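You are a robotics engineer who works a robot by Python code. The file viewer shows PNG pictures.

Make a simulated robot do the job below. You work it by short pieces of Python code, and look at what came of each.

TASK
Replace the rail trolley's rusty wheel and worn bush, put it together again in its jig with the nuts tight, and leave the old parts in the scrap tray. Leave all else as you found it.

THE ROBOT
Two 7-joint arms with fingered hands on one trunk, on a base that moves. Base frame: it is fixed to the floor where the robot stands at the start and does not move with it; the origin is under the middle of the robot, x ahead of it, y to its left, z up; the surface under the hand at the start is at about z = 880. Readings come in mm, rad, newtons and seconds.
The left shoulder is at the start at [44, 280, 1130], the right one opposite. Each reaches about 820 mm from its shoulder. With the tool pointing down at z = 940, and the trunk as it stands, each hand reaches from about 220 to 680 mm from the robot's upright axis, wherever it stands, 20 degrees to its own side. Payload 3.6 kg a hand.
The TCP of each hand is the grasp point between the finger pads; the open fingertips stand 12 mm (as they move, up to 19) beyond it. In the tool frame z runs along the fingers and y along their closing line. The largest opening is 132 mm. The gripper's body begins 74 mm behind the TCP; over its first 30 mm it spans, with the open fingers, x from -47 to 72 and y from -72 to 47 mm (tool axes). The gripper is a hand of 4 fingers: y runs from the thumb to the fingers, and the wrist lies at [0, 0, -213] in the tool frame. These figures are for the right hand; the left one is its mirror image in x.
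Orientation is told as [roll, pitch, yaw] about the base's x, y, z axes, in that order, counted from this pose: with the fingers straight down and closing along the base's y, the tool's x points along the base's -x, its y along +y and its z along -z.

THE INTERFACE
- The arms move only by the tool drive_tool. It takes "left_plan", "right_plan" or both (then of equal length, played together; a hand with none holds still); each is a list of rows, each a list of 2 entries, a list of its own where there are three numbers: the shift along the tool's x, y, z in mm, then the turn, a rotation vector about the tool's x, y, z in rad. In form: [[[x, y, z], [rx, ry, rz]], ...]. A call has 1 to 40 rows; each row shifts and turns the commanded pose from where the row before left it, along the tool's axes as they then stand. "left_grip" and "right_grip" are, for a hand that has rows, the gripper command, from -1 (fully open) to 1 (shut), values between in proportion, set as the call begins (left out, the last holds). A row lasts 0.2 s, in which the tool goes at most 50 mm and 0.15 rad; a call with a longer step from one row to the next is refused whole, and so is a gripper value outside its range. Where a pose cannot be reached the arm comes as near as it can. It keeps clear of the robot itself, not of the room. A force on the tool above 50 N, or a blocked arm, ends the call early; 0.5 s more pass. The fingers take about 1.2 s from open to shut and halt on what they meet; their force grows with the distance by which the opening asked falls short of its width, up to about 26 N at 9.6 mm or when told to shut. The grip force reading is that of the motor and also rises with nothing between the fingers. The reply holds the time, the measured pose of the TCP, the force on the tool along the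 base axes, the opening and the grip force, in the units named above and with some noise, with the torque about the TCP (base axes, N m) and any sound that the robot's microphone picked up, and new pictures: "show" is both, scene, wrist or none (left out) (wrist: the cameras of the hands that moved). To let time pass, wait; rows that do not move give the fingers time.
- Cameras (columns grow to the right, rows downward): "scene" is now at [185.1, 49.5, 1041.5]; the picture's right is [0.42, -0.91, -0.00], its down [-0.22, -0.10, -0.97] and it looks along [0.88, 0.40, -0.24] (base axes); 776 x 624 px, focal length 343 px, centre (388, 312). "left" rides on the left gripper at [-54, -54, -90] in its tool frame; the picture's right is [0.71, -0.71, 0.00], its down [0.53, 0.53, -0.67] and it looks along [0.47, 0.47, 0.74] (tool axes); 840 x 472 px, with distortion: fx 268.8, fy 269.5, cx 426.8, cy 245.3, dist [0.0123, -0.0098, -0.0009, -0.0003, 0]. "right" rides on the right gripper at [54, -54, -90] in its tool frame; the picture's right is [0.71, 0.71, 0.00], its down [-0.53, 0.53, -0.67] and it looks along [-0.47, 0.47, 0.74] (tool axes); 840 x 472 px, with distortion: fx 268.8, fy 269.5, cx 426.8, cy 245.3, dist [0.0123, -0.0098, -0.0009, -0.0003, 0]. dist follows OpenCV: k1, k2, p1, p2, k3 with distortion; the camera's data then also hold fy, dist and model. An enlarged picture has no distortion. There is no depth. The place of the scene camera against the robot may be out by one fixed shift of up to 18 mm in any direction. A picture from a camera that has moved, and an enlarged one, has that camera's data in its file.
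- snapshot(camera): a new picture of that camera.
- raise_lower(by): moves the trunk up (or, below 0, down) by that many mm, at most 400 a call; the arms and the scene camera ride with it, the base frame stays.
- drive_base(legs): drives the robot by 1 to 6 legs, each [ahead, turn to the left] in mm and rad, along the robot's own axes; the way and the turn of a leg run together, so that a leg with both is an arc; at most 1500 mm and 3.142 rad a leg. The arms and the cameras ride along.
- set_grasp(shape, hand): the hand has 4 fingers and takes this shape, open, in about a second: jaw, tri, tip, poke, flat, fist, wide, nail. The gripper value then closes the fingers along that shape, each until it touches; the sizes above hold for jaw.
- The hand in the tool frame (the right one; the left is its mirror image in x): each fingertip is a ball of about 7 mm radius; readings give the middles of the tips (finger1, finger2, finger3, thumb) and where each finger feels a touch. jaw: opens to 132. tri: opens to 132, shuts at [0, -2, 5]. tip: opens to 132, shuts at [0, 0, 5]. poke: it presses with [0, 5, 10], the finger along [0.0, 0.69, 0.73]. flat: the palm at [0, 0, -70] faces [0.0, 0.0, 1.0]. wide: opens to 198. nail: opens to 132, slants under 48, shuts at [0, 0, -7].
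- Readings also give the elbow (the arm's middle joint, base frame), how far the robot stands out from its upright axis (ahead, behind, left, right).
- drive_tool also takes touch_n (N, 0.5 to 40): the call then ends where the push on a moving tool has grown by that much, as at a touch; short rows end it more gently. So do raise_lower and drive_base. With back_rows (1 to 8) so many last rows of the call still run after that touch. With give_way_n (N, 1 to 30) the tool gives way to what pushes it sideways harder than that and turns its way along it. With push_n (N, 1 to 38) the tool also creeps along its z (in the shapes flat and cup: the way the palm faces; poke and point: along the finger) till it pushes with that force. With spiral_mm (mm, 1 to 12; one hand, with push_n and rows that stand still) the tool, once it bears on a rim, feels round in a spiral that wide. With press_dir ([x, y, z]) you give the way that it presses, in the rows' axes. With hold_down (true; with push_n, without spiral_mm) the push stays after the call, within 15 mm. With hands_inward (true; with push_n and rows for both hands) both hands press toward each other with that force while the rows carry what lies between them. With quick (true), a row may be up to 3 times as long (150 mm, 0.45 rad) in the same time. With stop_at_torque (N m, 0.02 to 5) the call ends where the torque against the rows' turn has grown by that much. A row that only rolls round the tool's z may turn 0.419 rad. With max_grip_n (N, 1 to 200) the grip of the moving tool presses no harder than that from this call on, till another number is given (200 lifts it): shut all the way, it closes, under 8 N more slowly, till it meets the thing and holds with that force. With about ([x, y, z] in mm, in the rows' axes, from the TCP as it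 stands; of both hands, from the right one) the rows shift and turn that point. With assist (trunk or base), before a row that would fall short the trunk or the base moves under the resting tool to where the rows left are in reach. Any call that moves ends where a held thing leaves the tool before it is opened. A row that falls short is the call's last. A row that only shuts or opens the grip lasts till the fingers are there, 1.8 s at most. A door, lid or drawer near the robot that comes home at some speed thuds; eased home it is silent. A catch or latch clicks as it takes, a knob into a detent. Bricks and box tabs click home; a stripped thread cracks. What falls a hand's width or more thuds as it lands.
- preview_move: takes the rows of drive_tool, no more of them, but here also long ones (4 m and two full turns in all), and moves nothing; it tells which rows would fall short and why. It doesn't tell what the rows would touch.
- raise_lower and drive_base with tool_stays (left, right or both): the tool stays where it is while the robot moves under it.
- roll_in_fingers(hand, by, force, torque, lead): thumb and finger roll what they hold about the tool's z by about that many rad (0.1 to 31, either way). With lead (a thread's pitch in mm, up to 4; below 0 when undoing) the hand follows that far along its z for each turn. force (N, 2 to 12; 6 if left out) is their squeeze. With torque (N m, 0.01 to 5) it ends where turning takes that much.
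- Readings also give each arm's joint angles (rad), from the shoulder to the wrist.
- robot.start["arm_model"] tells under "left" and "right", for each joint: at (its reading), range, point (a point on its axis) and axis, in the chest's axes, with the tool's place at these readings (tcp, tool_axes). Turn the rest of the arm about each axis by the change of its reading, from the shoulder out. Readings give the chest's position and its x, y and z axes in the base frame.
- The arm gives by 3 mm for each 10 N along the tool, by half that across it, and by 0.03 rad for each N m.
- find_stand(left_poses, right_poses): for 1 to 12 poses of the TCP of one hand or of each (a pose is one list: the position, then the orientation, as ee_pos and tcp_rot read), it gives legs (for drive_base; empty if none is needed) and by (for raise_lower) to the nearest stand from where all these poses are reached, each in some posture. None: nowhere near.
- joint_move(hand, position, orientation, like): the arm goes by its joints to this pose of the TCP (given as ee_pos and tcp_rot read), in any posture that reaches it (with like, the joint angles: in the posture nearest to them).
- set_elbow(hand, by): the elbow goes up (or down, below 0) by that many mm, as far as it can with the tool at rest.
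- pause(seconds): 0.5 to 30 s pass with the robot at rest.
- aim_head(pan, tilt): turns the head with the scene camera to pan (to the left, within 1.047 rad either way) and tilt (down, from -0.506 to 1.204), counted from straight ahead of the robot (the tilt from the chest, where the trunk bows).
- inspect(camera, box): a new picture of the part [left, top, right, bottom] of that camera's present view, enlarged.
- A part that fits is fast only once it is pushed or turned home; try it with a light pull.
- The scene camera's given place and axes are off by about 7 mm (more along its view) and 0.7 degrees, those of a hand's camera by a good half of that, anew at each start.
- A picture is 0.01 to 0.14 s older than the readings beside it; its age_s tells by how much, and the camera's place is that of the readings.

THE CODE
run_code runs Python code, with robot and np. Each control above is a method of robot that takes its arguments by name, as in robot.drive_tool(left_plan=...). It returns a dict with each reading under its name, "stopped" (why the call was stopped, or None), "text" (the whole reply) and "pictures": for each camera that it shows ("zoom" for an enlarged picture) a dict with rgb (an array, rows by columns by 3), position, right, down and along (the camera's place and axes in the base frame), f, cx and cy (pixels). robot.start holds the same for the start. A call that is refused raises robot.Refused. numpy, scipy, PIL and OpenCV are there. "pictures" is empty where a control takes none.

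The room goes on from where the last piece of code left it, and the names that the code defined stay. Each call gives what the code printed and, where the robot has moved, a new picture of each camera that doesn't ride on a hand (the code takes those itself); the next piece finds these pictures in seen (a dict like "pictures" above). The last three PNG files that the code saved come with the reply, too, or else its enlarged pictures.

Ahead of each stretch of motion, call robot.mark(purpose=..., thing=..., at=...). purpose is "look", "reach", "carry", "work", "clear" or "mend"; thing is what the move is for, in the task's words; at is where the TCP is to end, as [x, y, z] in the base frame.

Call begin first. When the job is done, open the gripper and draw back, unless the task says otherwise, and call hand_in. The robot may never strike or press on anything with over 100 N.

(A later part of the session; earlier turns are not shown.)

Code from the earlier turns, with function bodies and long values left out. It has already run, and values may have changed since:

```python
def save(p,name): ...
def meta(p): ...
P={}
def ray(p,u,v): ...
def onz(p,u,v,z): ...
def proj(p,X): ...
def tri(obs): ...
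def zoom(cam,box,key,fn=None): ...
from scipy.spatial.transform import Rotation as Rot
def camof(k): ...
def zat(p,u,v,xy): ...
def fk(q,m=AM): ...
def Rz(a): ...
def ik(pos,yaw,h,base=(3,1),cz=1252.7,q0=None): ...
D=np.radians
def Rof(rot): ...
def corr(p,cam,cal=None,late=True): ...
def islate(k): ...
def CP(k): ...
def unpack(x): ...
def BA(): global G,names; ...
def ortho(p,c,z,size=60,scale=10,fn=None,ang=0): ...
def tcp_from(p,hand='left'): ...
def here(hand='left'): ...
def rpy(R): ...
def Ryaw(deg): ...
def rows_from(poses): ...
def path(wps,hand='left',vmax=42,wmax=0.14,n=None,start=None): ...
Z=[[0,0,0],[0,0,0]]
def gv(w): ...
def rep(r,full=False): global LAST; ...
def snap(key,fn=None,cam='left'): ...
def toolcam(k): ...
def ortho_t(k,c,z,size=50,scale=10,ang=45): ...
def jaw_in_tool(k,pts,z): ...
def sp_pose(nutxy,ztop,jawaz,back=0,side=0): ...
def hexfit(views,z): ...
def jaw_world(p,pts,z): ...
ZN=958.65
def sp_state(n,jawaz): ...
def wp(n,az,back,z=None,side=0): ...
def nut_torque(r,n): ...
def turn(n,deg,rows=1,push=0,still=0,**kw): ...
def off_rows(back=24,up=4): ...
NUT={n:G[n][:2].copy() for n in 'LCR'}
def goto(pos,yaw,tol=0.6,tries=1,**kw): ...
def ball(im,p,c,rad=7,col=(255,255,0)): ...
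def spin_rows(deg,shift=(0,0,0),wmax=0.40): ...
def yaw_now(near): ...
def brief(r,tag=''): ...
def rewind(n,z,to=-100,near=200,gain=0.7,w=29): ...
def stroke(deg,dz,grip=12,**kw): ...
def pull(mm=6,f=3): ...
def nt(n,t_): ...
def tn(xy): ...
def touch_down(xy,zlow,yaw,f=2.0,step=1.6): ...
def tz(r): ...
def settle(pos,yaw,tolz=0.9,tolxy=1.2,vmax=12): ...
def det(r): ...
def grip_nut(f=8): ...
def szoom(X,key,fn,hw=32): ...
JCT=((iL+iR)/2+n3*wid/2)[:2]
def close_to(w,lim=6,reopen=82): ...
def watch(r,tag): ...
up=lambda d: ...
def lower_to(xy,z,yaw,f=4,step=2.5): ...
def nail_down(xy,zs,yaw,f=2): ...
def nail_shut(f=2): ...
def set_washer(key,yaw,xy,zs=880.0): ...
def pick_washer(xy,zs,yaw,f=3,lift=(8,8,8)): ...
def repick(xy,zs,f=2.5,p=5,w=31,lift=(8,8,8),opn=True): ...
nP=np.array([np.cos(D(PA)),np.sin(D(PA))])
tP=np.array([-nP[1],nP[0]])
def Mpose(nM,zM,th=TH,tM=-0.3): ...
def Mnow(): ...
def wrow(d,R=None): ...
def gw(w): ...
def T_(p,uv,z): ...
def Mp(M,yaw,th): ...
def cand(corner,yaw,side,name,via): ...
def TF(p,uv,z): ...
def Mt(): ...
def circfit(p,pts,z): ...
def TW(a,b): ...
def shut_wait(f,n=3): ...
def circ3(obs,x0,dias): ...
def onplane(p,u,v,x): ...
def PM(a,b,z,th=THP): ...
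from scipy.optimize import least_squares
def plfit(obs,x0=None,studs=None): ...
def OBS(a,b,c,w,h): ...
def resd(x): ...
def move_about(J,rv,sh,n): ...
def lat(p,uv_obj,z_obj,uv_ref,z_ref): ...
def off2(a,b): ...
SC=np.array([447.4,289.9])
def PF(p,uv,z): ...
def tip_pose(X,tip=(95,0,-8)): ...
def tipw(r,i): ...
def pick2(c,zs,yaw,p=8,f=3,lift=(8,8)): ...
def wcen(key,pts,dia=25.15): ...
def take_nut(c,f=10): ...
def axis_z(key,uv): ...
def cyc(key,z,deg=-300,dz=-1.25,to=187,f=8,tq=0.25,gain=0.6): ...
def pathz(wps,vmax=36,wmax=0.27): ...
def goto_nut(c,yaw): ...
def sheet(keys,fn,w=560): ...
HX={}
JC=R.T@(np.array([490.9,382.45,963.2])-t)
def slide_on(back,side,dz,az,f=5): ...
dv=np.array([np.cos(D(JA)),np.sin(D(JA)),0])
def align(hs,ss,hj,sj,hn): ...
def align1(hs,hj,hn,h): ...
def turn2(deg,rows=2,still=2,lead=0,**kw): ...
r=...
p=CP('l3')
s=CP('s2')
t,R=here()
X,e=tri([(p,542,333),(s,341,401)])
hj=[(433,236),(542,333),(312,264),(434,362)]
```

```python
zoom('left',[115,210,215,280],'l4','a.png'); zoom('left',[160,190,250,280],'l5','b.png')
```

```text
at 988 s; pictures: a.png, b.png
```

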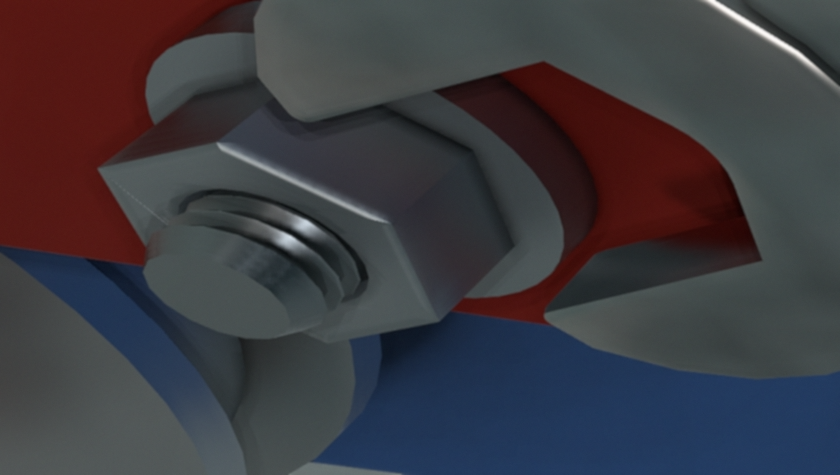

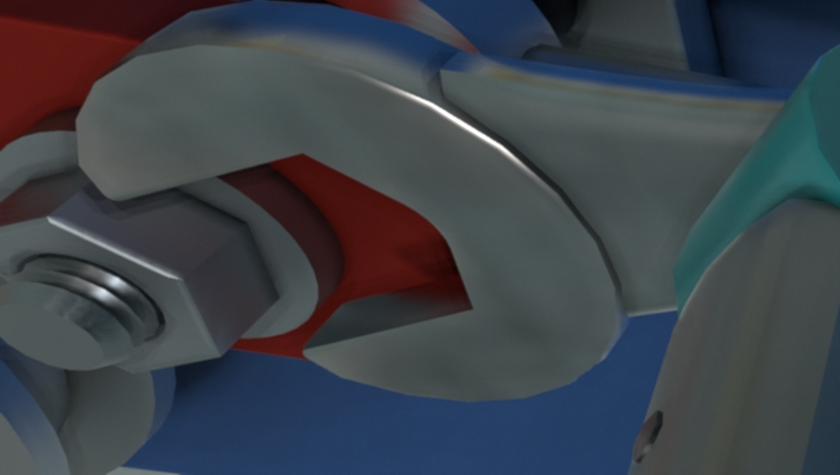

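```python
P['l3']=P['l4']; p=CP('l3'); t,R=here()
hj=[(544,61),(763,261),(308,123),(543,318)]; hn=[(99,168),(218,146),(388,221),(439,321),(333,343)]
JCk=JC.copy()
for jz in (2.2,3.2):
    JC=np.r_[JCk[:2],jz]; print('JCz',jz,'jaw top',(t+R@JC)[2].round(1)); c,az=jaw_world(p,hj,(t+R@JC)[2]); print((R.T@(c-t)).round(1)); align1((216,295),hj,hn,[0,1,2,3])
JC=JCk
for z in (957,958.5,960): print(z,hexfit([(p,hn)],z),onz(p,216,295,z+5.2)[:2])
```

```text
JCz 2.2 jaw top 960.2
gap 17.32362631843516 17.776453552425163 len 18.57916415593717
[-70.6  71.3   2.2]
gap 17.32362631843516 17.776453552425163 len 18.57916415593717
h 0 back 25.2 side -1.43 da -2.0 stud-nut [-0.3 -1.3] r 9.38 az 49.7
h 1 back 26.9 side -0.92 da -2.0 stud-nut [-0.3 -1.2] r 9.48 az 49.7
h 2 back 28.5 side -0.41 da -2.0 stud-nut [-0.2 -1.1] r 9.58 az 49.7
h 3 back 30.2 side 0.09 da -2.0 stud-nut [-0.2 -1. ] r 9.68 az 49.7
JCz 3.2 jaw top 959.2
gap 17.51617595157377 17.974036295616983 len 18.78566891287948
[-70.8  72.6   3.2]
gap 17.51617595157377 17.974036295616983 len 18.78566891287948
h 0 back 25.6 side -1.43 da -2.0 stud-nut [-0.3 -1.2] r 9.48 az 49.7
h 1 back 27.2 side -0.92 da -2.0 stud-nut [-0.2 -1.1] r 9.58 az 49.7
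h 2 back 28.9 side -0.42 da -2.0 stud-nut [-0.2 -1. ] r 9.68 az 49.7
h 3 back 30.5 side 0.09 da -2.0 stud-nut [-0.1 -0.9] r 9.78 az 49.7
957 (array([446.84, 290.72]), np.float64(47.73070175657459), np.float64(0.15413304180037019)) [446.82 290.08]
958.5 (array([445.85, 288.41]), np.float64(47.7307017835876), np.float64(0.21255141665980537)) [445.75 287.63]
960 (array([444.87, 286.11]), np.float64(47.73070042636915), np.float64(0.2998508206016541)) [444.69 285.17]
at 988 s; pictures: none, as the robot has not moved
```

```python
JC=np.array([-70.7,71.9,2.7]); JA=119.5; dv=np.array([np.cos(D(JA)),np.sin(D(JA)),0])
robot.mark(purpose='work',thing='nut',at=sp_pose(NUT['C'],ZN,48)[0].round(0).tolist())
r=robot.drive_tool(left_plan=[[[0,0,0],[0,0,D(1.4)]]],about=(JC+29.3*dv).tolist())
r=slide_on(28.8,-0.25,-1.5,48); sp_state('C',48)
zoom('left',[95,150,265,290],'l3','a.png')
```

```text
slide t 991.0 ee [359.6, 234.6, 961.8] cam [359.47 234.91 960.82] F [-2.8, -4.1, -1.5] mean None w 24.1 gf 26.3 
    tips [[-17.2, -0.4, 3.7], [-0.2, 15.5, 2.5], [15.0, 0.1, 3.4], [0.6, -14.9, 2.7]] touch [[-16.0, 3.1, 7.4], [-3.3, 13.9, 7.9], [14.4, -3.0, 9.5], [3.6, -15.1, 8.4]]
   jaw back 2.75 side 1.75 ztop 958.02 az 47.68
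at 991 s; pictures: scene, a.png
```

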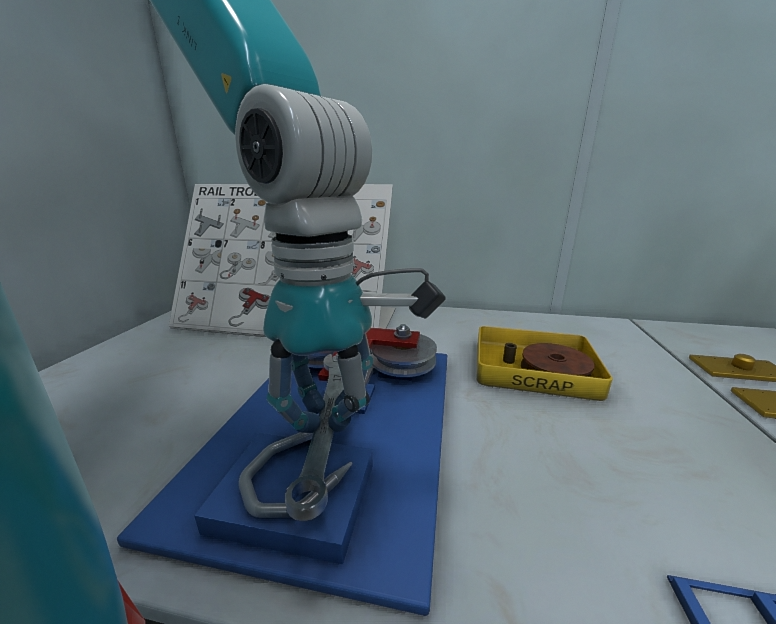

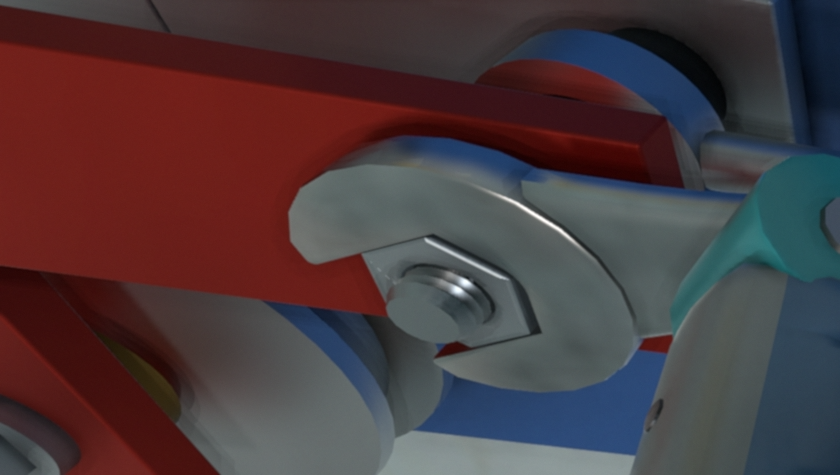

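```python
r=robot.drive_tool(left_plan=[[(-dv*0.5).tolist(),[0,0,D(2)]]],about=JC.tolist())
r,T=turn2(-43,rows=9,lead=0.5,touch_n=15)
zoom('left',[95,150,265,290],'l3','a.png')
if not r['stopped'] and T<1.2:
    more=float(np.clip((1.38-T)/0.02+1.5,5,36)); print('more',more)
    r,T=turn2(-more,rows=int(np.ceil(more/4)),lead=1.6,touch_n=14)
zoom('left',[95,150,265,290],'l4','b.png'); szoom([*SC,958],'s2','c.png',hw=40)
```

```text
yaw -56.2  T 1.46 F [-4.34 -7.38 -1.35] M [-0.01, 0.08, 0.65] w 24.1  []
at 995 s; pictures: scene, a.png, b.png, c.png
```

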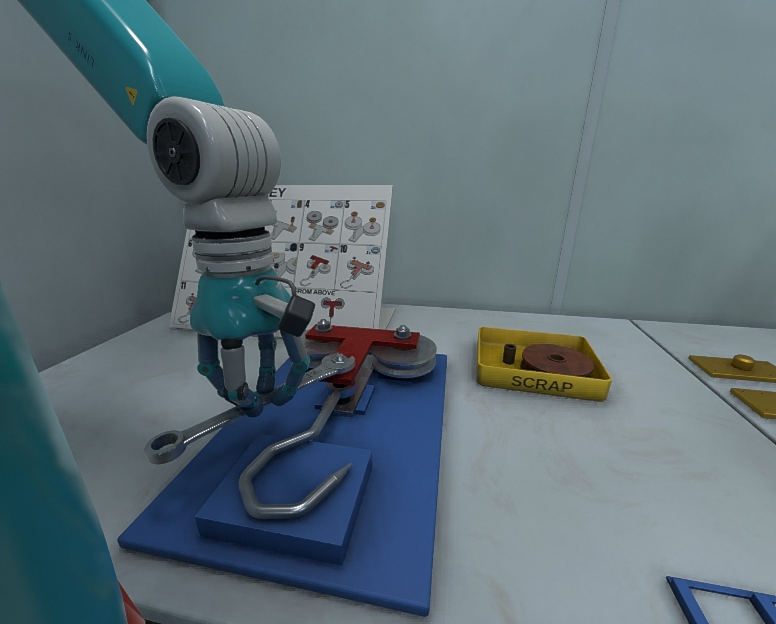

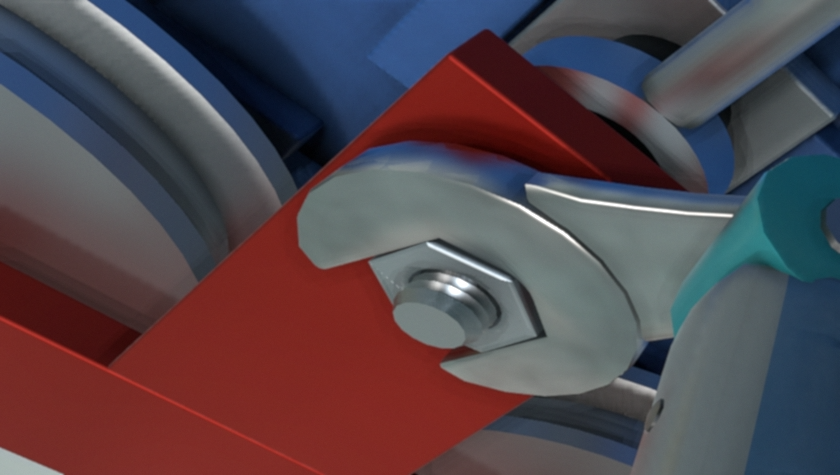

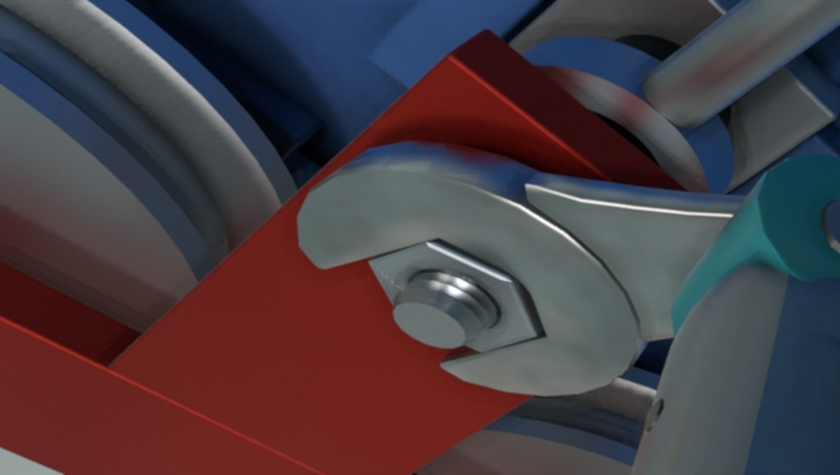

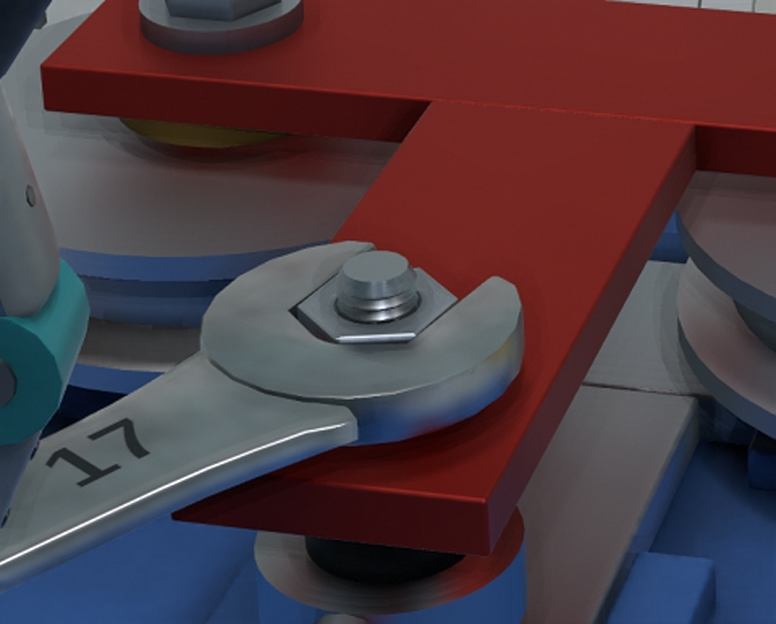

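```python
r,T=turn2(3.4,rows=1,still=0,lead=-0.8)
robot.mark(purpose='clear',thing='nut',at=(here()[0]+here()[1]@(-dv*24)).round(0).tolist())
r=robot.drive_tool(left_plan=[[(-dv*b+[0,0,-u]).tolist(),[0,0,0]] for b,u in ((3,0.3),(5,0.7),(7,2),(8,4))],touch_n=8); watch(r,'off')
if r['stopped'] is None:
    azR=HX['R']+60; NUT['R']=np.array([561.9,270.0])
    tp,yw=sp_pose(NUT['R'],ZN+3.0,azR,back=29); t,R=here(); y0=yaw_now(-60); print(tp,yw)
    robot.mark(purpose='carry',thing='spanner',at=tp.round(0).tolist())
    pl=path([(t+[2,-12,14],y0+5),([400,205,990],-12),([520,150,990],35),(tp+[0,-2,13],yw-1.5),(tp,yw)],vmax=28,wmax=0.125)
    print(len(pl),robot.preview_move(left_plan=pl)['text'][:120])
    r=robot.drive_tool(left_plan=pl+[Z]); watch(r,'near'); sp_state('R',azR)
    zoom('left',[115,195,235,285],'l3','a.png'); szoom([566,259,958],'s2','b.png',hw=32)
```

```text
yaw -54.0  T 0.09 F [-4.2  0.1 -0.2] M [-0.06, -0.04, 0.04] w 24.1  []
off t 997.2 ee [336.6, 303.9, 962.7] cam [337.53 303.59 962.94] F [2.5, 0.4, -2.2] mean None w 24.2 gf 26.1 
    tips [[-17.2, -0.4, 3.7], [-0.2, 15.5, 2.5], [15.0, 0.1, 3.4], [-0.1, -16.0, 4.7]] touch [[-15.3, 3.2, 9.6], [-2.8, 13.6, 9.1], [14.1, -2.9, 9.0], [2.9, -14.4, 8.8]]
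[588.1  143.62 964.35] 52.8935787439314
18 left hand would fall short: row 1, 11, 12, 13, 14, 15, 16, 17, 18 (row 1: joint 1, 4 at its end (1 is at the shoulder); 
near t 997.9 ee [338.0, 301.5, 969.4] cam [337.55 301.81 969.43] F [-1.2, 1.4, -0.8] mean None w 24.2 gf 26.1 
    tips [[-17.2, -0.4, 3.7], [-0.2, 15.5, 2.5], [15.0, 0.1, 3.4], [-0.1, -16.0, 4.7]] touch [[-16.1, 2.9, 8.9], [-3.1, 14.1, 9.0], [13.7, -2.5, 9.1], [2.7, -15.4, 8.9]]
   jaw back -67.17 side 106.37 ztop 966.06 az 7.95
at 998 s; pictures: scene, a.png, b.png
```

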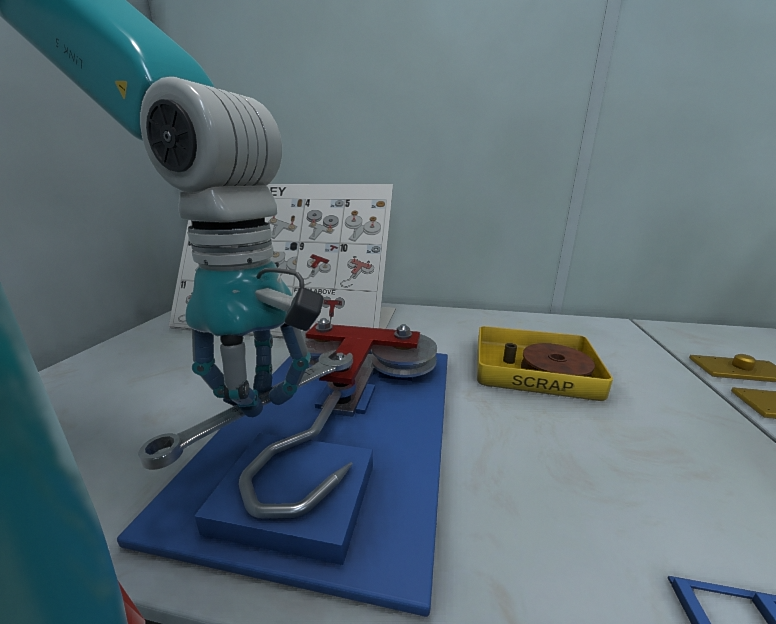

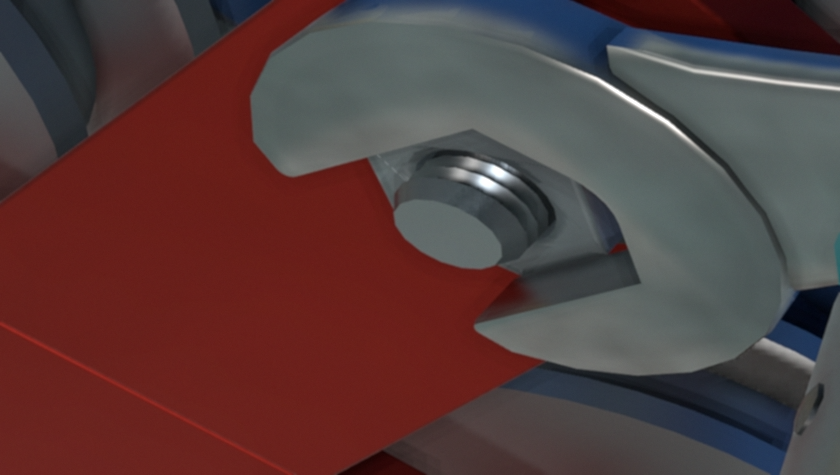

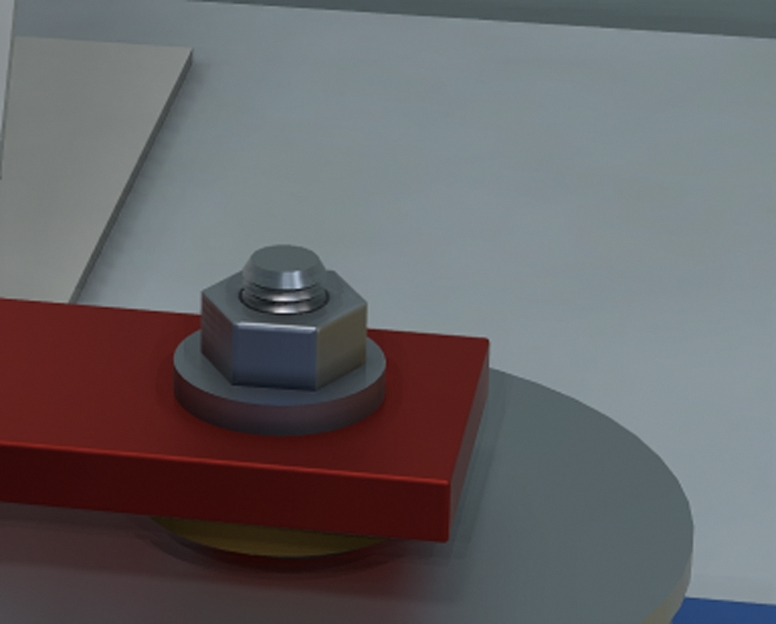

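```python
print(r['text'])
t,R=here()
print(robot.preview_move(left_plan=[up(5),up(5),up(5)])['text'][:400])
print(robot.preview_move(left_plan=[wrow([1,0,4],R),wrow([1,0,4],R),wrow([3,0,4],R),wrow([10,0,4],R)])['text'][:400])
```

```text
time_s: 997.9
left_ee_pos: [338.0, 301.5, 969.4]
left_tcp_rot: [-0.003, 0.005, -0.917]
left_force: [-1.2, 1.4, -0.8]
left_moment: [0.07, 0.02, 0.21]
left_grip_width: 24.2
left_finger_force: 26.1
left_shape: jaw
left_fingertips: [[-17.2, -0.4, 3.7], [-0.2, 15.5, 2.5], [15.0, 0.1, 3.4], [-0.1, -16.0, 4.7]]
left_touch: [[-16.1, 2.9, 8.9], [-3.1, 14.1, 9.0], [13.7, -2.5, 9.1], [2.7, -15.4, 8.9]]
left_joint angles: [-1.087, 1.997, 0.555, 2.513, -1.827, 0.953, -1.072]
left_elbow: [278.4, 524.5, 1356.6]
left hand out of reach, approached as far as the arm can: row 1 (row 1: joint 1, 4 at its end (1 is at the shoulder); short by 3.0 mm and 0.017 rad)
right_ee_pos: [269.2, -330.8, 1233.6]
right_tcp_rot: [0.0, 0.001, -0.378]
right_force: [-0.3, -0.2, -1.0]
right_moment: [0.0, -0.01, -0.05]
right_grip_width: 131.7
right_finger_force: 0.0
right_shape: jaw
right_fingertips: [[71.6, -0.2, 5.2], [-0.2, 72.3, 5.2], [-72.1, -0.5, 4.2], [0.0, -73.3, 5.0]]
right_joint angles: [1.707, 1.192, -1.105, 1.984, 2.014, -1.765, -0.339]
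right_elbow: [67.9, -526.8, 1384.6]
left joints allow a turn about the tool's z of: [1.92, -4.014]
trunk travel left (down, up): [-529.0, 146.0]
robot x, y, heading: [6.4, 13.3, -0.379]
stands out: [453.0, 258.0, 650.0, 542.0]
chest position: [7.3, 13.1, 1251.9]
chest axes: [[0.9298, -0.3681, -0.0068], [0.3681, 0.9298, -0.0002], [0.0064, -0.0023, 1.0]]
head pan, tilt: [0.948, 0.379]
stops so far: 3, the hardest at 71 N
left hand would fall short: row 2 (row 2: joint 1, 4 at its end (1 is at the shoulder); short by 4.0 mm and 0.0 rad; the last pose is in reach with the trunk moved by 50.0 mm; with assist the robot looks for a place from which the rows are in reach)
left fingertips at the last pose, as now bent (base frame): [[348.0, 287.0, 980.0], [350.0, 310.0, 980.0], [329.0, 312.0, 979.0], [326.0, 291.0, 979.0
every row is in reach
left fingertips at the last pose, as now bent (base frame): [[363.0, 287.0, 981.0], [365.0, 310.0, 981.0], [344.0, 312.0, 980.0], [341.0, 291.0, 980.0]]
at 998 s; pictures: scene
```

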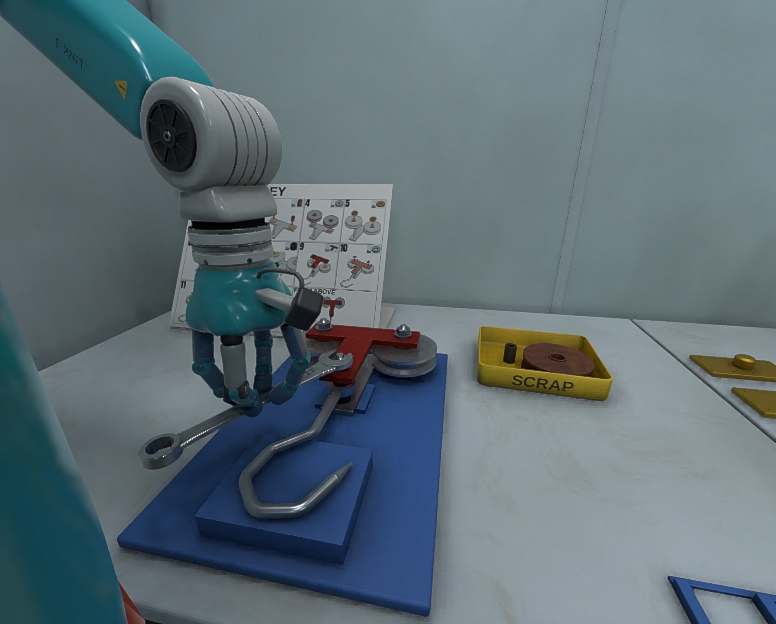

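```python
lift=[wrow([1,0,4],R),wrow([1,0,4],R),wrow([3,0,4],R),wrow([10,0,4],R)]
t1=t+np.array([15,0,16]); y0=yaw_now(-60)
for W in ([([400,270,990],-40),([480,200,990],0),([550,155,988],36),(tp+[0,-2,13],yw-1.5),(tp,yw)],):
    pl=path(W,vmax=28,wmax=0.125,start=(t1,R)); print(len(pl),robot.preview_move(left_plan=lift+pl)['text'][:500])
```

```text
18 left hand would fall short: row 14, 15, 16, 17, 18, 19, 20, 21, 22 (row 14: joint 1, 2 at its end (1 is at the shoulder); short by 5.0 mm and 0.035 rad; another posture of the arm reaches the last pose; with assist the robot looks for a place from which the rows are in reach)
left fingertips at the last pose, as now bent (base frame): [[598.0, 155.0, 962.0], [576.0, 151.0, 961.0], [579.0, 130.0, 960.0], [600.0, 132.0, 961.0]]
at 998 s; pictures: scene
```

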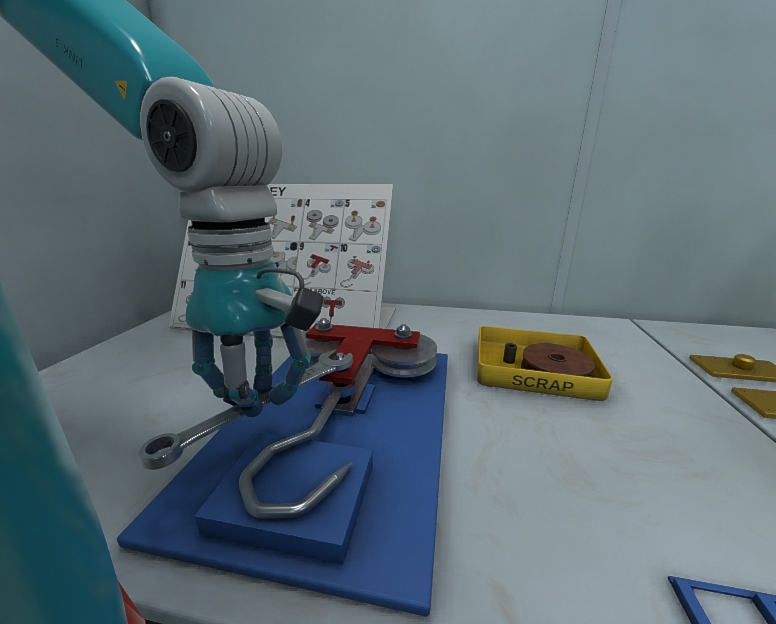

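```python
am=robot.start['arm_model']['left']; Q0=np.array(am['at']); PT=np.array(am['point']); AX=np.array(am['axis']); LIM=np.array(am['range'])
CH=np.array(r['chest position']); CA=np.array(r['chest axes']).T
def fk(q):
    Rm=np.eye(3); tm=np.zeros(3); pts=[]
    for i in range(7):
        pts.append(Rm@PT[i]+tm); Ri=Rot.from_rotvec(AX[i]/np.linalg.norm(AX[i])*(q[i]-Q0[i])).as_matrix()
        tm=Rm@(PT[i]-Ri@PT[i])+tm; Rm=Rm@Ri
    return CH+CA@(Rm@np.array(am['tcp'])+tm),CA@Rm@np.array(am['tool_axes']).T,CH+CA@pts[3]
qn=np.array(r['left_joint angles']); print(fk(qn)[0],fk(qn)[2]); print(fk([0.368,1.592,-0.644,2.224,-1.731,1.306,-2.782])[::2])
def ik(pos,yaw,q,j1):
    Rt=Rof([0,0,D(yaw)])
    def f(x):
        a,b,_=fk(np.r_[j1,x]); return np.r_[a-pos,200*Rot.from_matrix(b@Rt.T).as_rotvec()]
    s=least_squares(f,q[1:]); return np.r_[j1,s.x],s.cost
for pos,yaw in [((400,270,990),-40),((470,260,995),-15),(tuple(tp),yw)]:
    q=qn.copy(); print(pos)
    for j1 in np.arange(-1.1,1.3,0.3):
        q,c=ik(np.array(pos),yaw,q,j1); print('  ',q.round(2),round(c,1),fk(q)[2].round(),'OUT' if ((q<LIM[:,0])|(q>LIM[:,1])).any() else '')
```

```text
[337.25 300.4  970.65] [ 275.18  522.52 1357.29]
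(array([445.96, 289.42, 966.54]), array([ 303.5 ,  530.37, 1257.66]))
(400, 270, 990)
   [-1.1   2.18  0.7   2.31 -1.58  0.92 -0.96] 0.0 [ 313.  483. 1379.] 
   [-0.8   2.35  0.32  2.33 -1.48  0.7  -0.97] 0.0 [ 322.  443. 1421.] 
   [-0.5   2.36 -0.    2.41 -1.44  0.58 -1.06] 324.7 [ 294.  449. 1446.] 
   [-0.2   1.54 -0.    2.43 -1.75  1.37 -1.08] 349.2 [ 248.  558. 1241.] 
   [ 0.1   1.37 -0.2   2.4  -1.79  1.64 -1.02] 0.0 [ 283.  534. 1189.] 
   [ 0.4   1.65 -0.64  2.41 -1.71  1.32 -0.96] 0.0 [ 300.  531. 1277.] 
   [ 0.7   1.72 -1.    2.43 -1.7   1.22 -0.94] 0.0 [ 307.  524. 1305.] 
   [ 1.    1.75 -1.34  2.44 -1.7   1.16 -0.93] 0.0 [ 311.  518. 1323.] 
   [ 1.3   1.75 -1.68  2.44 -1.72  1.1  -0.92] 0.0 [ 315.  512. 1337.] 
(470, 260, 995)
   [-1.1   2.34  0.69  2.04 -1.33  0.86 -0.75] 0.0 [ 341.  443. 1392.] 
   [-0.8   2.7   0.17  2.06 -0.85  0.48 -1.06] 0.0 [ 348.  349. 1454.] OUT
   [-0.5   2.47 -0.    2.25 -1.13  0.51 -0.91] 1242.3 [ 299.  421. 1465.] 
   [-0.2   1.64 -0.    2.28 -1.67  1.17 -0.78] 1650.9 [ 254.  556. 1270.] 
   [ 0.1   1.08  0.    2.21 -1.93  1.84 -0.83] 317.5 [ 278.  504. 1109.] 
   [ 0.4   1.38 -0.45  2.15 -1.74  1.6  -0.69] 0.0 [ 325.  511. 1205.] 
   [ 0.7   1.56 -0.87  2.17 -1.64  1.37 -0.66] 0.0 [ 335.  509. 1269.] 
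   [ 1.    1.62 -1.24  2.18 -1.61  1.24 -0.65] 0.0 [ 340.  501. 1302.] 
   [ 1.3   1.63 -1.6   2.18 -1.59  1.14 -0.65] 0.0 [ 345.  492. 1327.] 
(np.float64(588.1026053372204), np.float64(143.62234039470934), np.float64(964.35))
   [-1.1   3.37  0.    1.38  3.56 -0.71 -3.8 ] 1.7 [ 377.  154. 1379.] OUT
   [-0.8   3.38  0.    1.81  3.65 -0.42 -3.89] 2780.7 [ 328.  144. 1450.] OUT
   [-0.5   3.39  0.    2.12  3.7  -0.3  -3.92] 11661.0 [ 261.  148. 1507.] OUT
   [-0.2   7.41  0.    2.23  7.32 -1.07 -2.87] 16056.3 [ 216.  537. 1117.] OUT
   [ 0.1   6.89  0.    2.09  6.96 -1.63 -3.06] 7556.9 [ 249.  410. 1000.] OUT
   [ 0.4   6.73  0.    1.85  6.81 -1.99 -3.14] 1628.0 [ 317.  326. 1006.] OUT
   [ 0.7   6.34  0.38  1.55  6.13 -2.2  -3.64] 0.0 [ 342.  184. 1031.] OUT
   [ 1.    5.98  1.02  1.56  5.42 -1.96 -4.14] 0.0 [ 323.   72. 1087.] OUT
   [ 1.3   5.9   1.49  1.57  5.12 -1.71 -4.29] 0.0 [ 324.   28. 1150.] OUT
at 998 s; pictures: none, as the robot has not moved
```

```python
qa,_=ik(np.array([400,290,1020.]),-50,qn,-1.05); print('start',qa.round(2))
goal=np.array([585,146,1020.])
for j1 in (0.7,0.9,1.1,1.3):
    qb,c=ik(goal,yw,np.array([j1,1.3,-0.9,1.7,-1.6,1.5,0.5]),j1); print('goal',qb.round(2),round(c,1),fk(qb)[2].round())
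qb,c=ik(goal,yw,np.array([1.1,1.3,-0.9,1.7,-1.6,1.5,0.5]),1.1)
for k in np.linspace(0,1,9):
    a,b,e=fk(qa+(qb-qa)*k); print(a.round(),'tilt',round(np.degrees(np.arccos(-b[2,2]))),'jaw',(a+b@(JC*1.15)).round(),'ring',(a-b@(JC*1.15)).round(),'elbow',e.round())
```

```text
start [-1.05  2.01  0.77  2.33 -1.52  1.09 -1.25]
goal [ 0.7   0.45  0.    1.63 -2.59  2.26  0.01] 12.6 [ 385.  281. 1062.]
goal [ 0.9   0.96 -0.66  1.61 -1.87  1.8   0.41] 0.0 [ 421.  378. 1175.]
goal [ 1.1   1.1  -1.02  1.62 -1.66  1.57  0.45] 0.0 [ 428.  389. 1235.]
goal [ 1.3   1.16 -1.33  1.63 -1.52  1.4   0.46] 0.0 [ 431.  387. 1280.]
[ 400.  290. 1020.] tilt 0 jaw [ 516.  281. 1017.] ring [ 284.  299. 1023.] elbow [ 279.  517. 1365.]
[ 439.  326. 1031.] tilt 4 jaw [ 550.  359. 1036.] ring [ 328.  293. 1026.] elbow [ 257.  537. 1349.]
[ 467.  349. 1031.] tilt 6 jaw [ 561.  417. 1036.] ring [ 374.  280. 1027.] elbow [ 247.  551. 1319.]
[ 490.  352. 1021.] tilt 7 jaw [ 559.  445. 1018.] ring [ 420.  260. 1024.] elbow [ 252.  555. 1282.]
[ 511.  335. 1006.] tilt 9 jaw [556. 441. 992.] ring [ 465.  229. 1020.] elbow [ 273.  547. 1245.]
[531. 298. 993.] tilt 10 jaw [555. 409. 972.] ring [ 507.  186. 1014.] elbow [ 308.  525. 1217.]
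[550. 248. 989.] tilt 10 jaw [558. 362. 967.] ring [ 543.  135. 1011.] elbow [ 350.  489. 1203.]
[568. 195. 997.] tilt 7 jaw [562. 310. 982.] ring [ 574.   80. 1013.] elbow [ 393.  443. 1209.]
[ 585.  146. 1020.] tilt 0 jaw [ 568.  261. 1017.] ring [ 602.   31. 1023.] elbow [ 428.  389. 1235.]
at 998 s; pictures: none, as the robot has not moved
```

```python
robot.mark(purpose='mend',thing='spanner',at=[415,285,1060])
pl=path([([385,296,1015],-52),([415,285,1060],-48)],vmax=22,wmax=0.1,start=(t1,R)); pv=robot.preview_move(left_plan=lift+pl)['text']; print(pv[:200])
if pv.startswith('every row'):
    r=robot.drive_tool(left_plan=lift+pl); watch(r,'up'); print(r['left_joint angles'])
    qa=np.array(r['left_joint angles']); CH=np.array(r['chest position']); CA=np.array(r['chest axes']).T
    goal=np.array([586,145,1050.]); qb,c=ik(goal,yw,np.array([1.15,1.3,-0.9,1.7,-1.6,1.5,0.5]),1.15); print(qb.round(2),c)
    for k in np.linspace(0,1,9):
        a,b,e=fk(qa+(qb-qa)*k); print(a.round(),'tilt',round(np.degrees(np.arccos(min(1,-b[2,2])))),'jaw',(a+b@(JC*1.15)).round(),'ring',(a-b@(JC*1.15)).round(),'elbow',e.round())
szoom([*SC,958],'s2','a.png',hw=24)
```

```text
every row is in reach
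left fingertips at the last pose, as now bent (base frame): [[426.0, 271.0, 1056.0], [426.0, 294.0, 1056.0], [405.0, 295.0, 1055.0], [404.0, 274.0, 1055.0]]
up t 1000.3 ee [414.3, 283.5, 1060.2] cam [ 415.    283.89 1059.82] F [-0.5, -0.1, -1.4] mean None w 24.2 gf 26.2 
    tips [[-17.2, -0.4, 3.7], [-0.2, 15.5, 2.5], [15.0, 0.1, 3.4], [-0.1, -16.0, 4.7]] touch [[-16.5, 2.8, 9.2], [-2.7, 14.0, 8.7], [14.5, -3.8, 9.2], [2.8, -15.1, 9.2]]
[-0.841, 1.998, 0.724, 2.304, -1.384, 1.206, -1.26]
[ 1.15  1.12 -1.01  1.62 -1.62  1.62  0.45] 3.9048813932895505e-24
[ 413.  283. 1061.] tilt 1 jaw [ 529.  277. 1059.] ring [ 297.  288. 1064.] elbow [ 275.  517. 1372.]
[ 447.  312. 1069.] tilt 4 jaw [ 558.  348. 1073.] ring [ 337.  277. 1066.] elbow [ 258.  536. 1350.]
[ 474.  330. 1067.] tilt 6 jaw [ 567.  399. 1068.] ring [ 380.  261. 1067.] elbow [ 254.  548. 1319.]
[ 496.  331. 1057.] tilt 8 jaw [ 567.  423. 1048.] ring [ 425.  240. 1065.] elbow [ 264.  550. 1283.]
[ 517.  314. 1042.] tilt 10 jaw [ 565.  418. 1024.] ring [ 469.  210. 1060.] elbow [ 287.  540. 1251.]
[ 536.  281. 1030.] tilt 11 jaw [ 564.  391. 1006.] ring [ 509.  171. 1054.] elbow [ 321.  517. 1227.]
[ 554.  237. 1025.] tilt 10 jaw [ 565.  350. 1002.] ring [ 544.  124. 1049.] elbow [ 360.  483. 1217.]
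[ 571.  189. 1031.] tilt 7 jaw [ 567.  304. 1015.] ring [ 574.   74. 1047.] elbow [ 398.  439. 1224.]
[ 586.  145. 1050.] tilt 0 jaw [ 569.  260. 1047.] ring [ 603.   30. 1053.] elbow [ 430.  388. 1249.]
at 1000 s; pictures: scene, a.png
```

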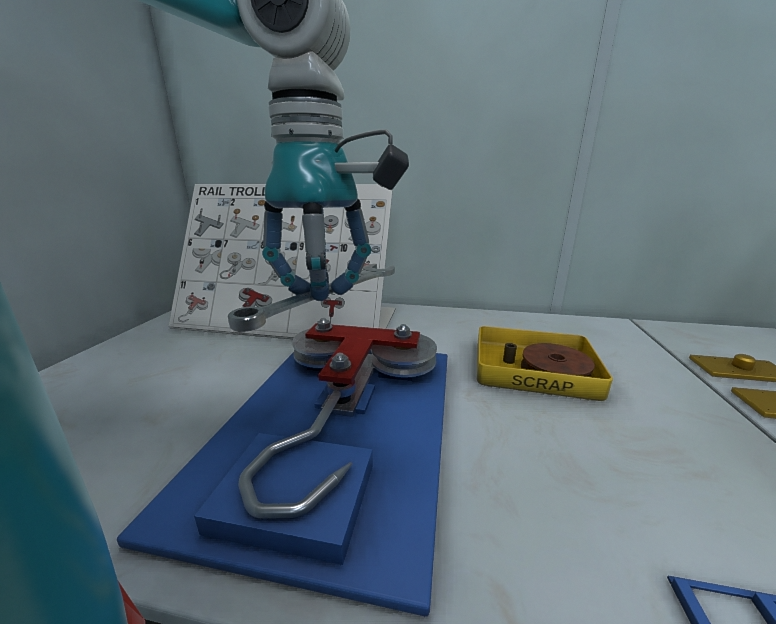

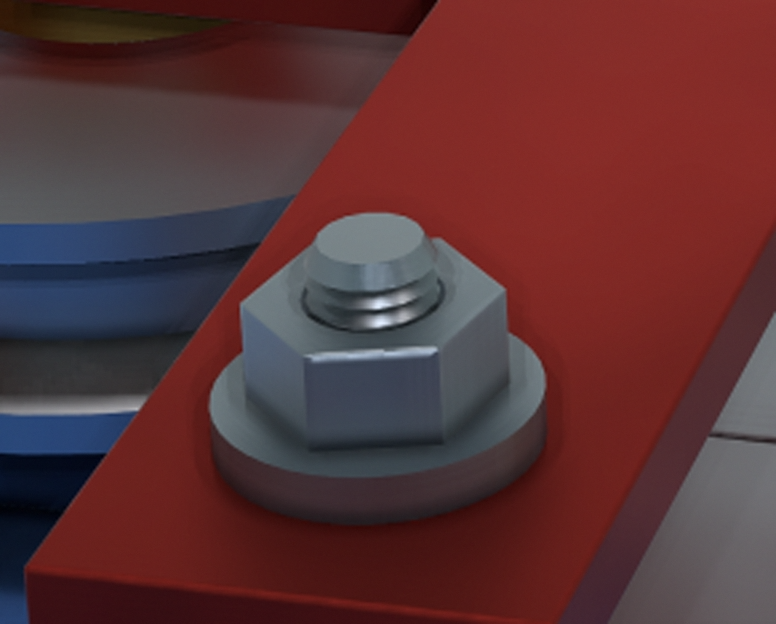

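```python
print('C nut',hexfit([(CP('s2'),[(240,303),(304,355),(440,348),(507,291),(439,238)])],958.3))
robot.mark(purpose='carry',thing='spanner',at=tp.round(0).tolist())
r=robot.joint_move(hand='left',position=goal.tolist(),orientation=[0,0,float(D(yw))],like=qb.tolist()); watch(r,'jm'); print(r['left_joint angles'],np.degrees(rpy(here()[1])))
if r['stopped'] is None and r['left_finger_force']>15:
    pl=path([(tp+[0,0,15],yw),(tp,yw)],vmax=22); pv=robot.preview_move(left_plan=pl)['text']; print(pv[:150])
    if pv.startswith('every row'):
        r=robot.drive_tool(left_plan=pl+[Z]); watch(r,'near'); sp_state('R',azR)
zoom('left',[115,195,235,285],'l3','a.png'); szoom([566,259,958],'s2','b.png',hw=32)
```

```text
C nut (array([448.54, 291.81]), np.float64(8.258030858198932), np.float64(0.14309972826283307))
Traceback (most recent call last):
  File "code297", line 3, in <module>
    r=robot.joint_move(hand='left',position=goal.tolist(),orientation=[0,0,float(D(yw))],like=qb.tolist()); watch(r,'jm'); print(r['left_joint angles'],np.degrees(rpy(here()[1])))
Refused: it found no way there; nothing moved
at 1000 s; pictures: scene
```

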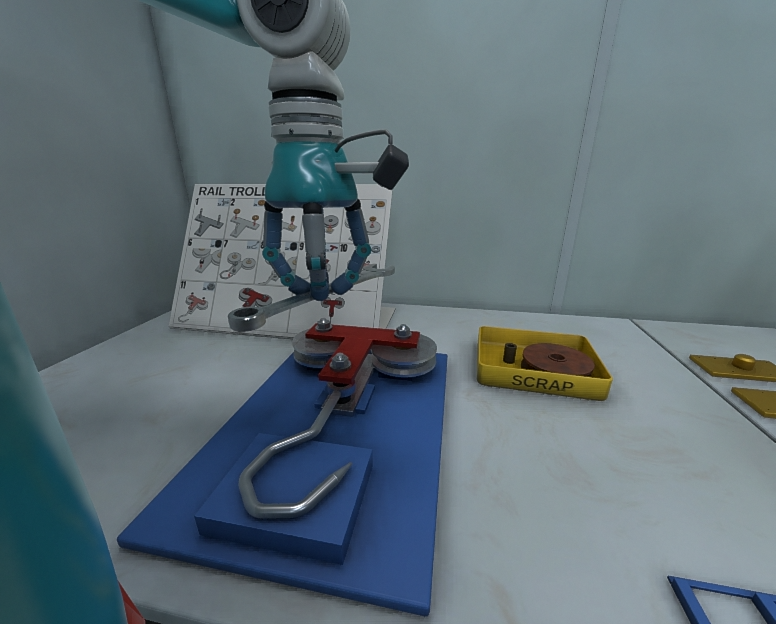

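```python
done=False
for g,y_,j1 in [((520,195,1045),20,0.9),((480,240,1050),-10,0.7),((440,275,1055),-35,0.6)]:
    g=np.array(g,float); qb,c=ik(g,y_,np.array([j1,1.5,-0.9,2.1,-1.6,1.4,-0.6]),j1)
    low=min(min((a+b@(JC*1.15))[2],(a-b@(JC*1.15))[2],a[2]-12) for a,b,_ in [fk(qa+(qb-qa)*k) for k in np.linspace(0,1,15)])
    print(g,qb.round(2),round(c,2),'lowest',round(low))
    if c>1 or low<990: continue
    try:
        r=robot.joint_move(hand='left',position=g.tolist(),orientation=[0,0,float(D(y_))],like=qb.tolist()); watch(r,'jm'); print(r['left_joint angles'],np.degrees(rpy(here()[1]))); done=True; break
    except robot.Refused as e: print('refused',e)
```

```text
[ 520.  195. 1045.] [ 0.9   1.3  -0.79  1.96 -1.62  1.64 -0.02] 0.0 lowest 1025
refused it found no way there; nothing moved
[ 480.  240. 1050.] [ 0.7   1.47 -0.63  2.14 -1.57  1.6  -0.55] 0.0 lowest 1036
refused it found no way there; nothing moved
[ 440.  275. 1055.] [ 0.6   1.73 -0.63  2.29 -1.47  1.41 -1.01] 0.0 lowest 1043
jm t 1003.4 ee [439.7, 274.3, 1054.1] cam [ 440.65  274.67 1055.91] F [-0.2, 0.4, -1.4] mean None w 24.2 gf 26.2 
    tips [[-17.2, -0.4, 3.7], [-0.2, 15.5, 2.5], [15.0, 0.1, 3.4], [-0.1, -16.0, 4.7]] touch [[-15.9, 2.3, 8.9], [-2.7, 13.9, 8.7], [15.0, -2.3, 8.7], [2.6, -14.5, 8.6]]
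[0.56, 1.717, -0.586, 2.295, -1.473, 1.415, -1.007] [ -0.33  -0.19 -34.82]
at 1003 s; pictures: scene
```

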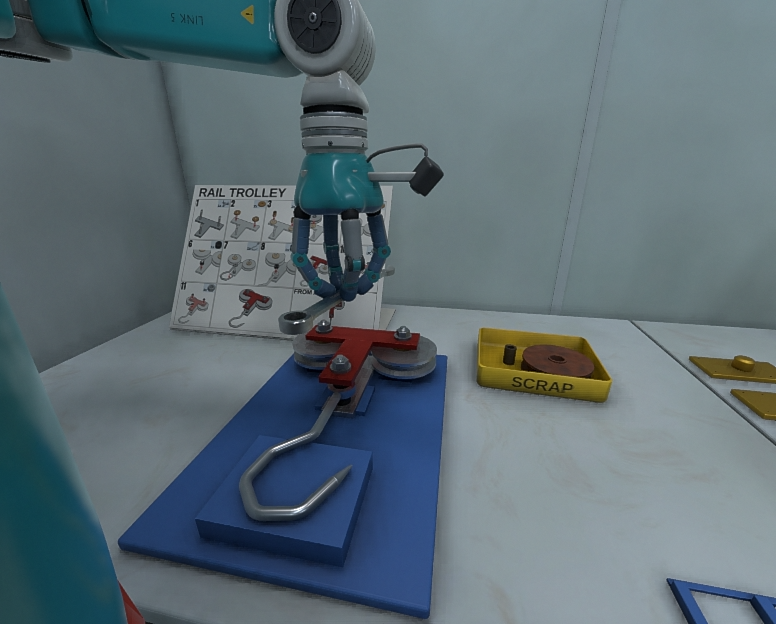

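```python
pl=path([([510,200,1020],5),([572,152,990],44),(tp+[0,0,12],yw-1),(tp,yw)],vmax=28,wmax=0.13); pv=robot.preview_move(left_plan=pl)['text']; print(len(pl),pv[:250])
if pv.startswith('every row'):
    r=robot.drive_tool(left_plan=pl+[Z]); watch(r,'near'); sp_state('R',azR); print(r['left_joint angles'])
    zoom('left',[115,195,235,285],'l3','a.png'); szoom([566,259,958],'s2','b.png',hw=32)
```

```text
15 every row is in reach
left fingertips at the last pose, as now bent (base frame): [[597.0, 158.0, 960.0], [575.0, 153.0, 960.0], [578.0, 132.0, 959.0], [599.0, 135.0, 959.0]]
near t 1006.8 ee [587.1, 144.7, 962.7] cam [586.93 144.01 962.27] F [0.6, 0.4, -0.5] mean None w 24.2 gf 26.1 
    tips [[-17.2, -0.4, 3.7], [-0.2, 15.5, 2.5], [15.0, 0.1, 3.4], [0.1, -14.8, 3.0]] touch [[-16.5, 2.5, 8.8], [-3.5, 14.2, 9.7], [14.5, -3.0, 8.6], [2.6, -14.6, 8.7]]
   jaw back 28.27 side 0.56 ztop 960.11 az 113.18
[0.887, 0.958, -0.826, 1.567, -1.881, 1.628, 0.401]
at 1007 s; pictures: scene, a.png, b.png
```

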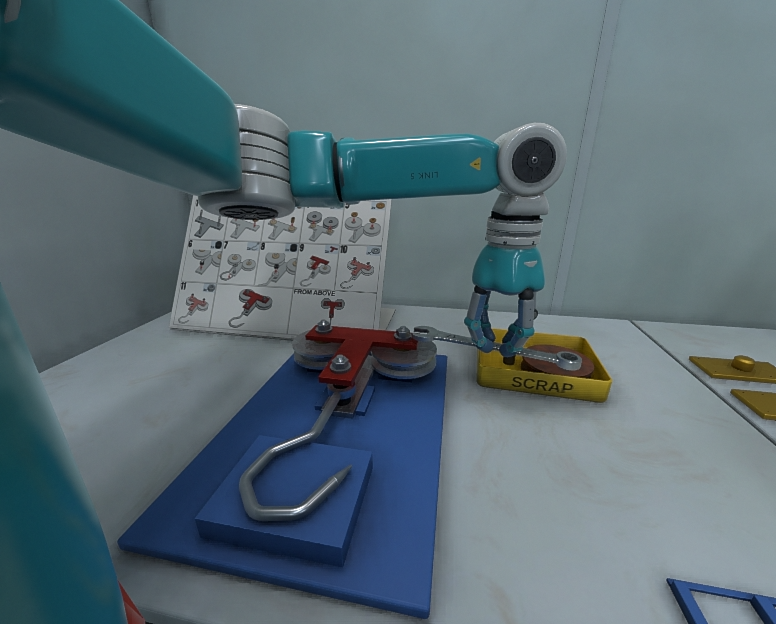

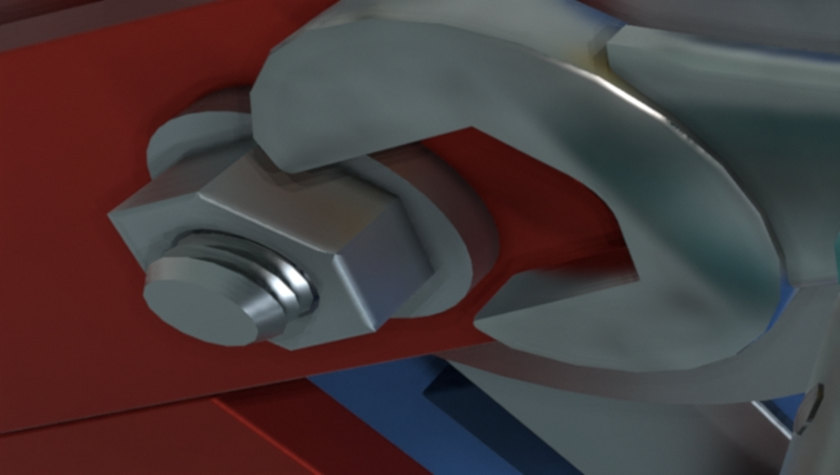

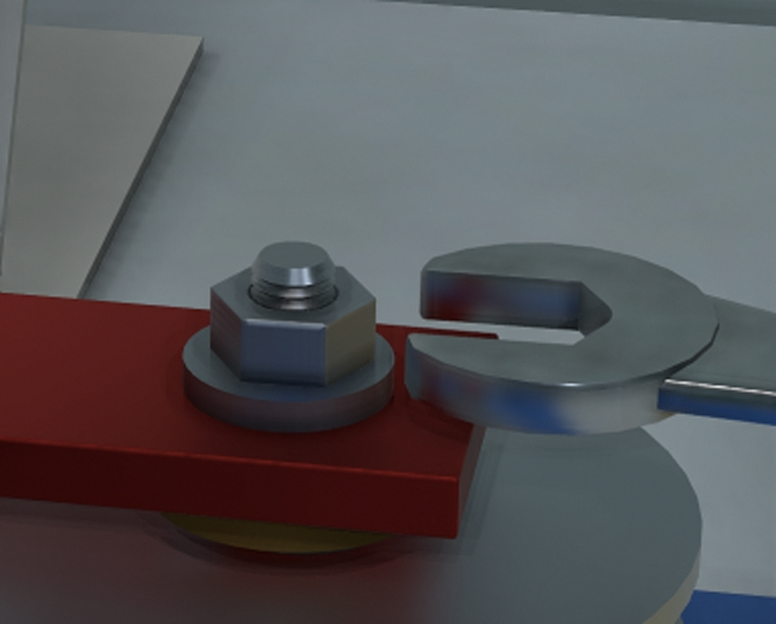

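```python
A=align((202,313),(293,254),[(472,127),(639,279),(292,174),(474,324)],[(577,344),(412,335)],[(108,214),(197,194),(335,254),(374,332),(292,350)])
p=CP('l3'); s=CP('s2'); print(tri([(p,472,127),(s,581,282)]),tri([(p,292,174),(s,427,268)]))
```

```text
gap 17.070436176366673 17.74859927466842 len 18.35418847808512
stud [561.99 269.98 964.06] [0.0, 0.0] jaw z [(np.float64(959.6), [0.3, 0.3]), (np.float64(959.5), [0.2, 0.2])] nut [561.5  270.48] 52.4 0.14 JC [-70.5  72.2   3.3]
back 28.4 side -1.13 dz 0.0 az 114.0 da -1.6
(array([582.18, 242.5 , 959.56]), [0.2, 0.2]) (array([575.24, 259.21, 959.83]), [0.0, 0.0])
at 1007 s; pictures: none, as the robot has not moved
```

```python
JC=A[5].copy()
robot.mark(purpose='work',thing='nut',at=sp_pose(NUT['R'],ZN,112.7)[0].round(0).tolist())
r=robot.drive_tool(left_plan=[[[0,0,0],[0,0,D(1.2)]]],about=(JC+28.4*dv).tolist())
r=slide_on(27.8,-1.1,-0.2,112.8); sp_state('R',112.8)
zoom('left',[115,195,235,285],'l3','a.png'); szoom([566,262,958],'s2','b.png',hw=32)
print(robot.preview_move(left_plan=[[(np.array(JC)-Rot.from_rotvec([0,0,D(5)]).as_matrix()@JC).tolist(),[0,0,D(5)]]]*14)['text'][:200])
```

```text
slide t 1009.7 ee [574.9, 168.0, 963.5] cam [575.42 168.19 963.6 ] F [1.3, -2.5, -1.4] mean None w 24.2 gf 25.9 
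    tips [[-17.2, -0.4, 3.7], [-0.2, 15.5, 2.5], [15.0, 0.1, 3.4], [0.1, -14.8, 3.0]] touch [[-16.3, 3.2, 9.2], [-3.6, 14.2, 8.7], [14.8, -2.7, 8.9], [2.4, -15.0, 9.1]]
   jaw back 1.97 side -0.25 ztop 960.62 az 111.95
every row is in reach
left fingertips at the last pose, as now bent (base frame): [[489.0, 218.0, 960.0], [477.0, 238.0, 960.0], [459.0, 228.0, 959.0], [468.0, 209.0, 960.0]]
at 1010 s; pictures: scene, a.png, b.png
```

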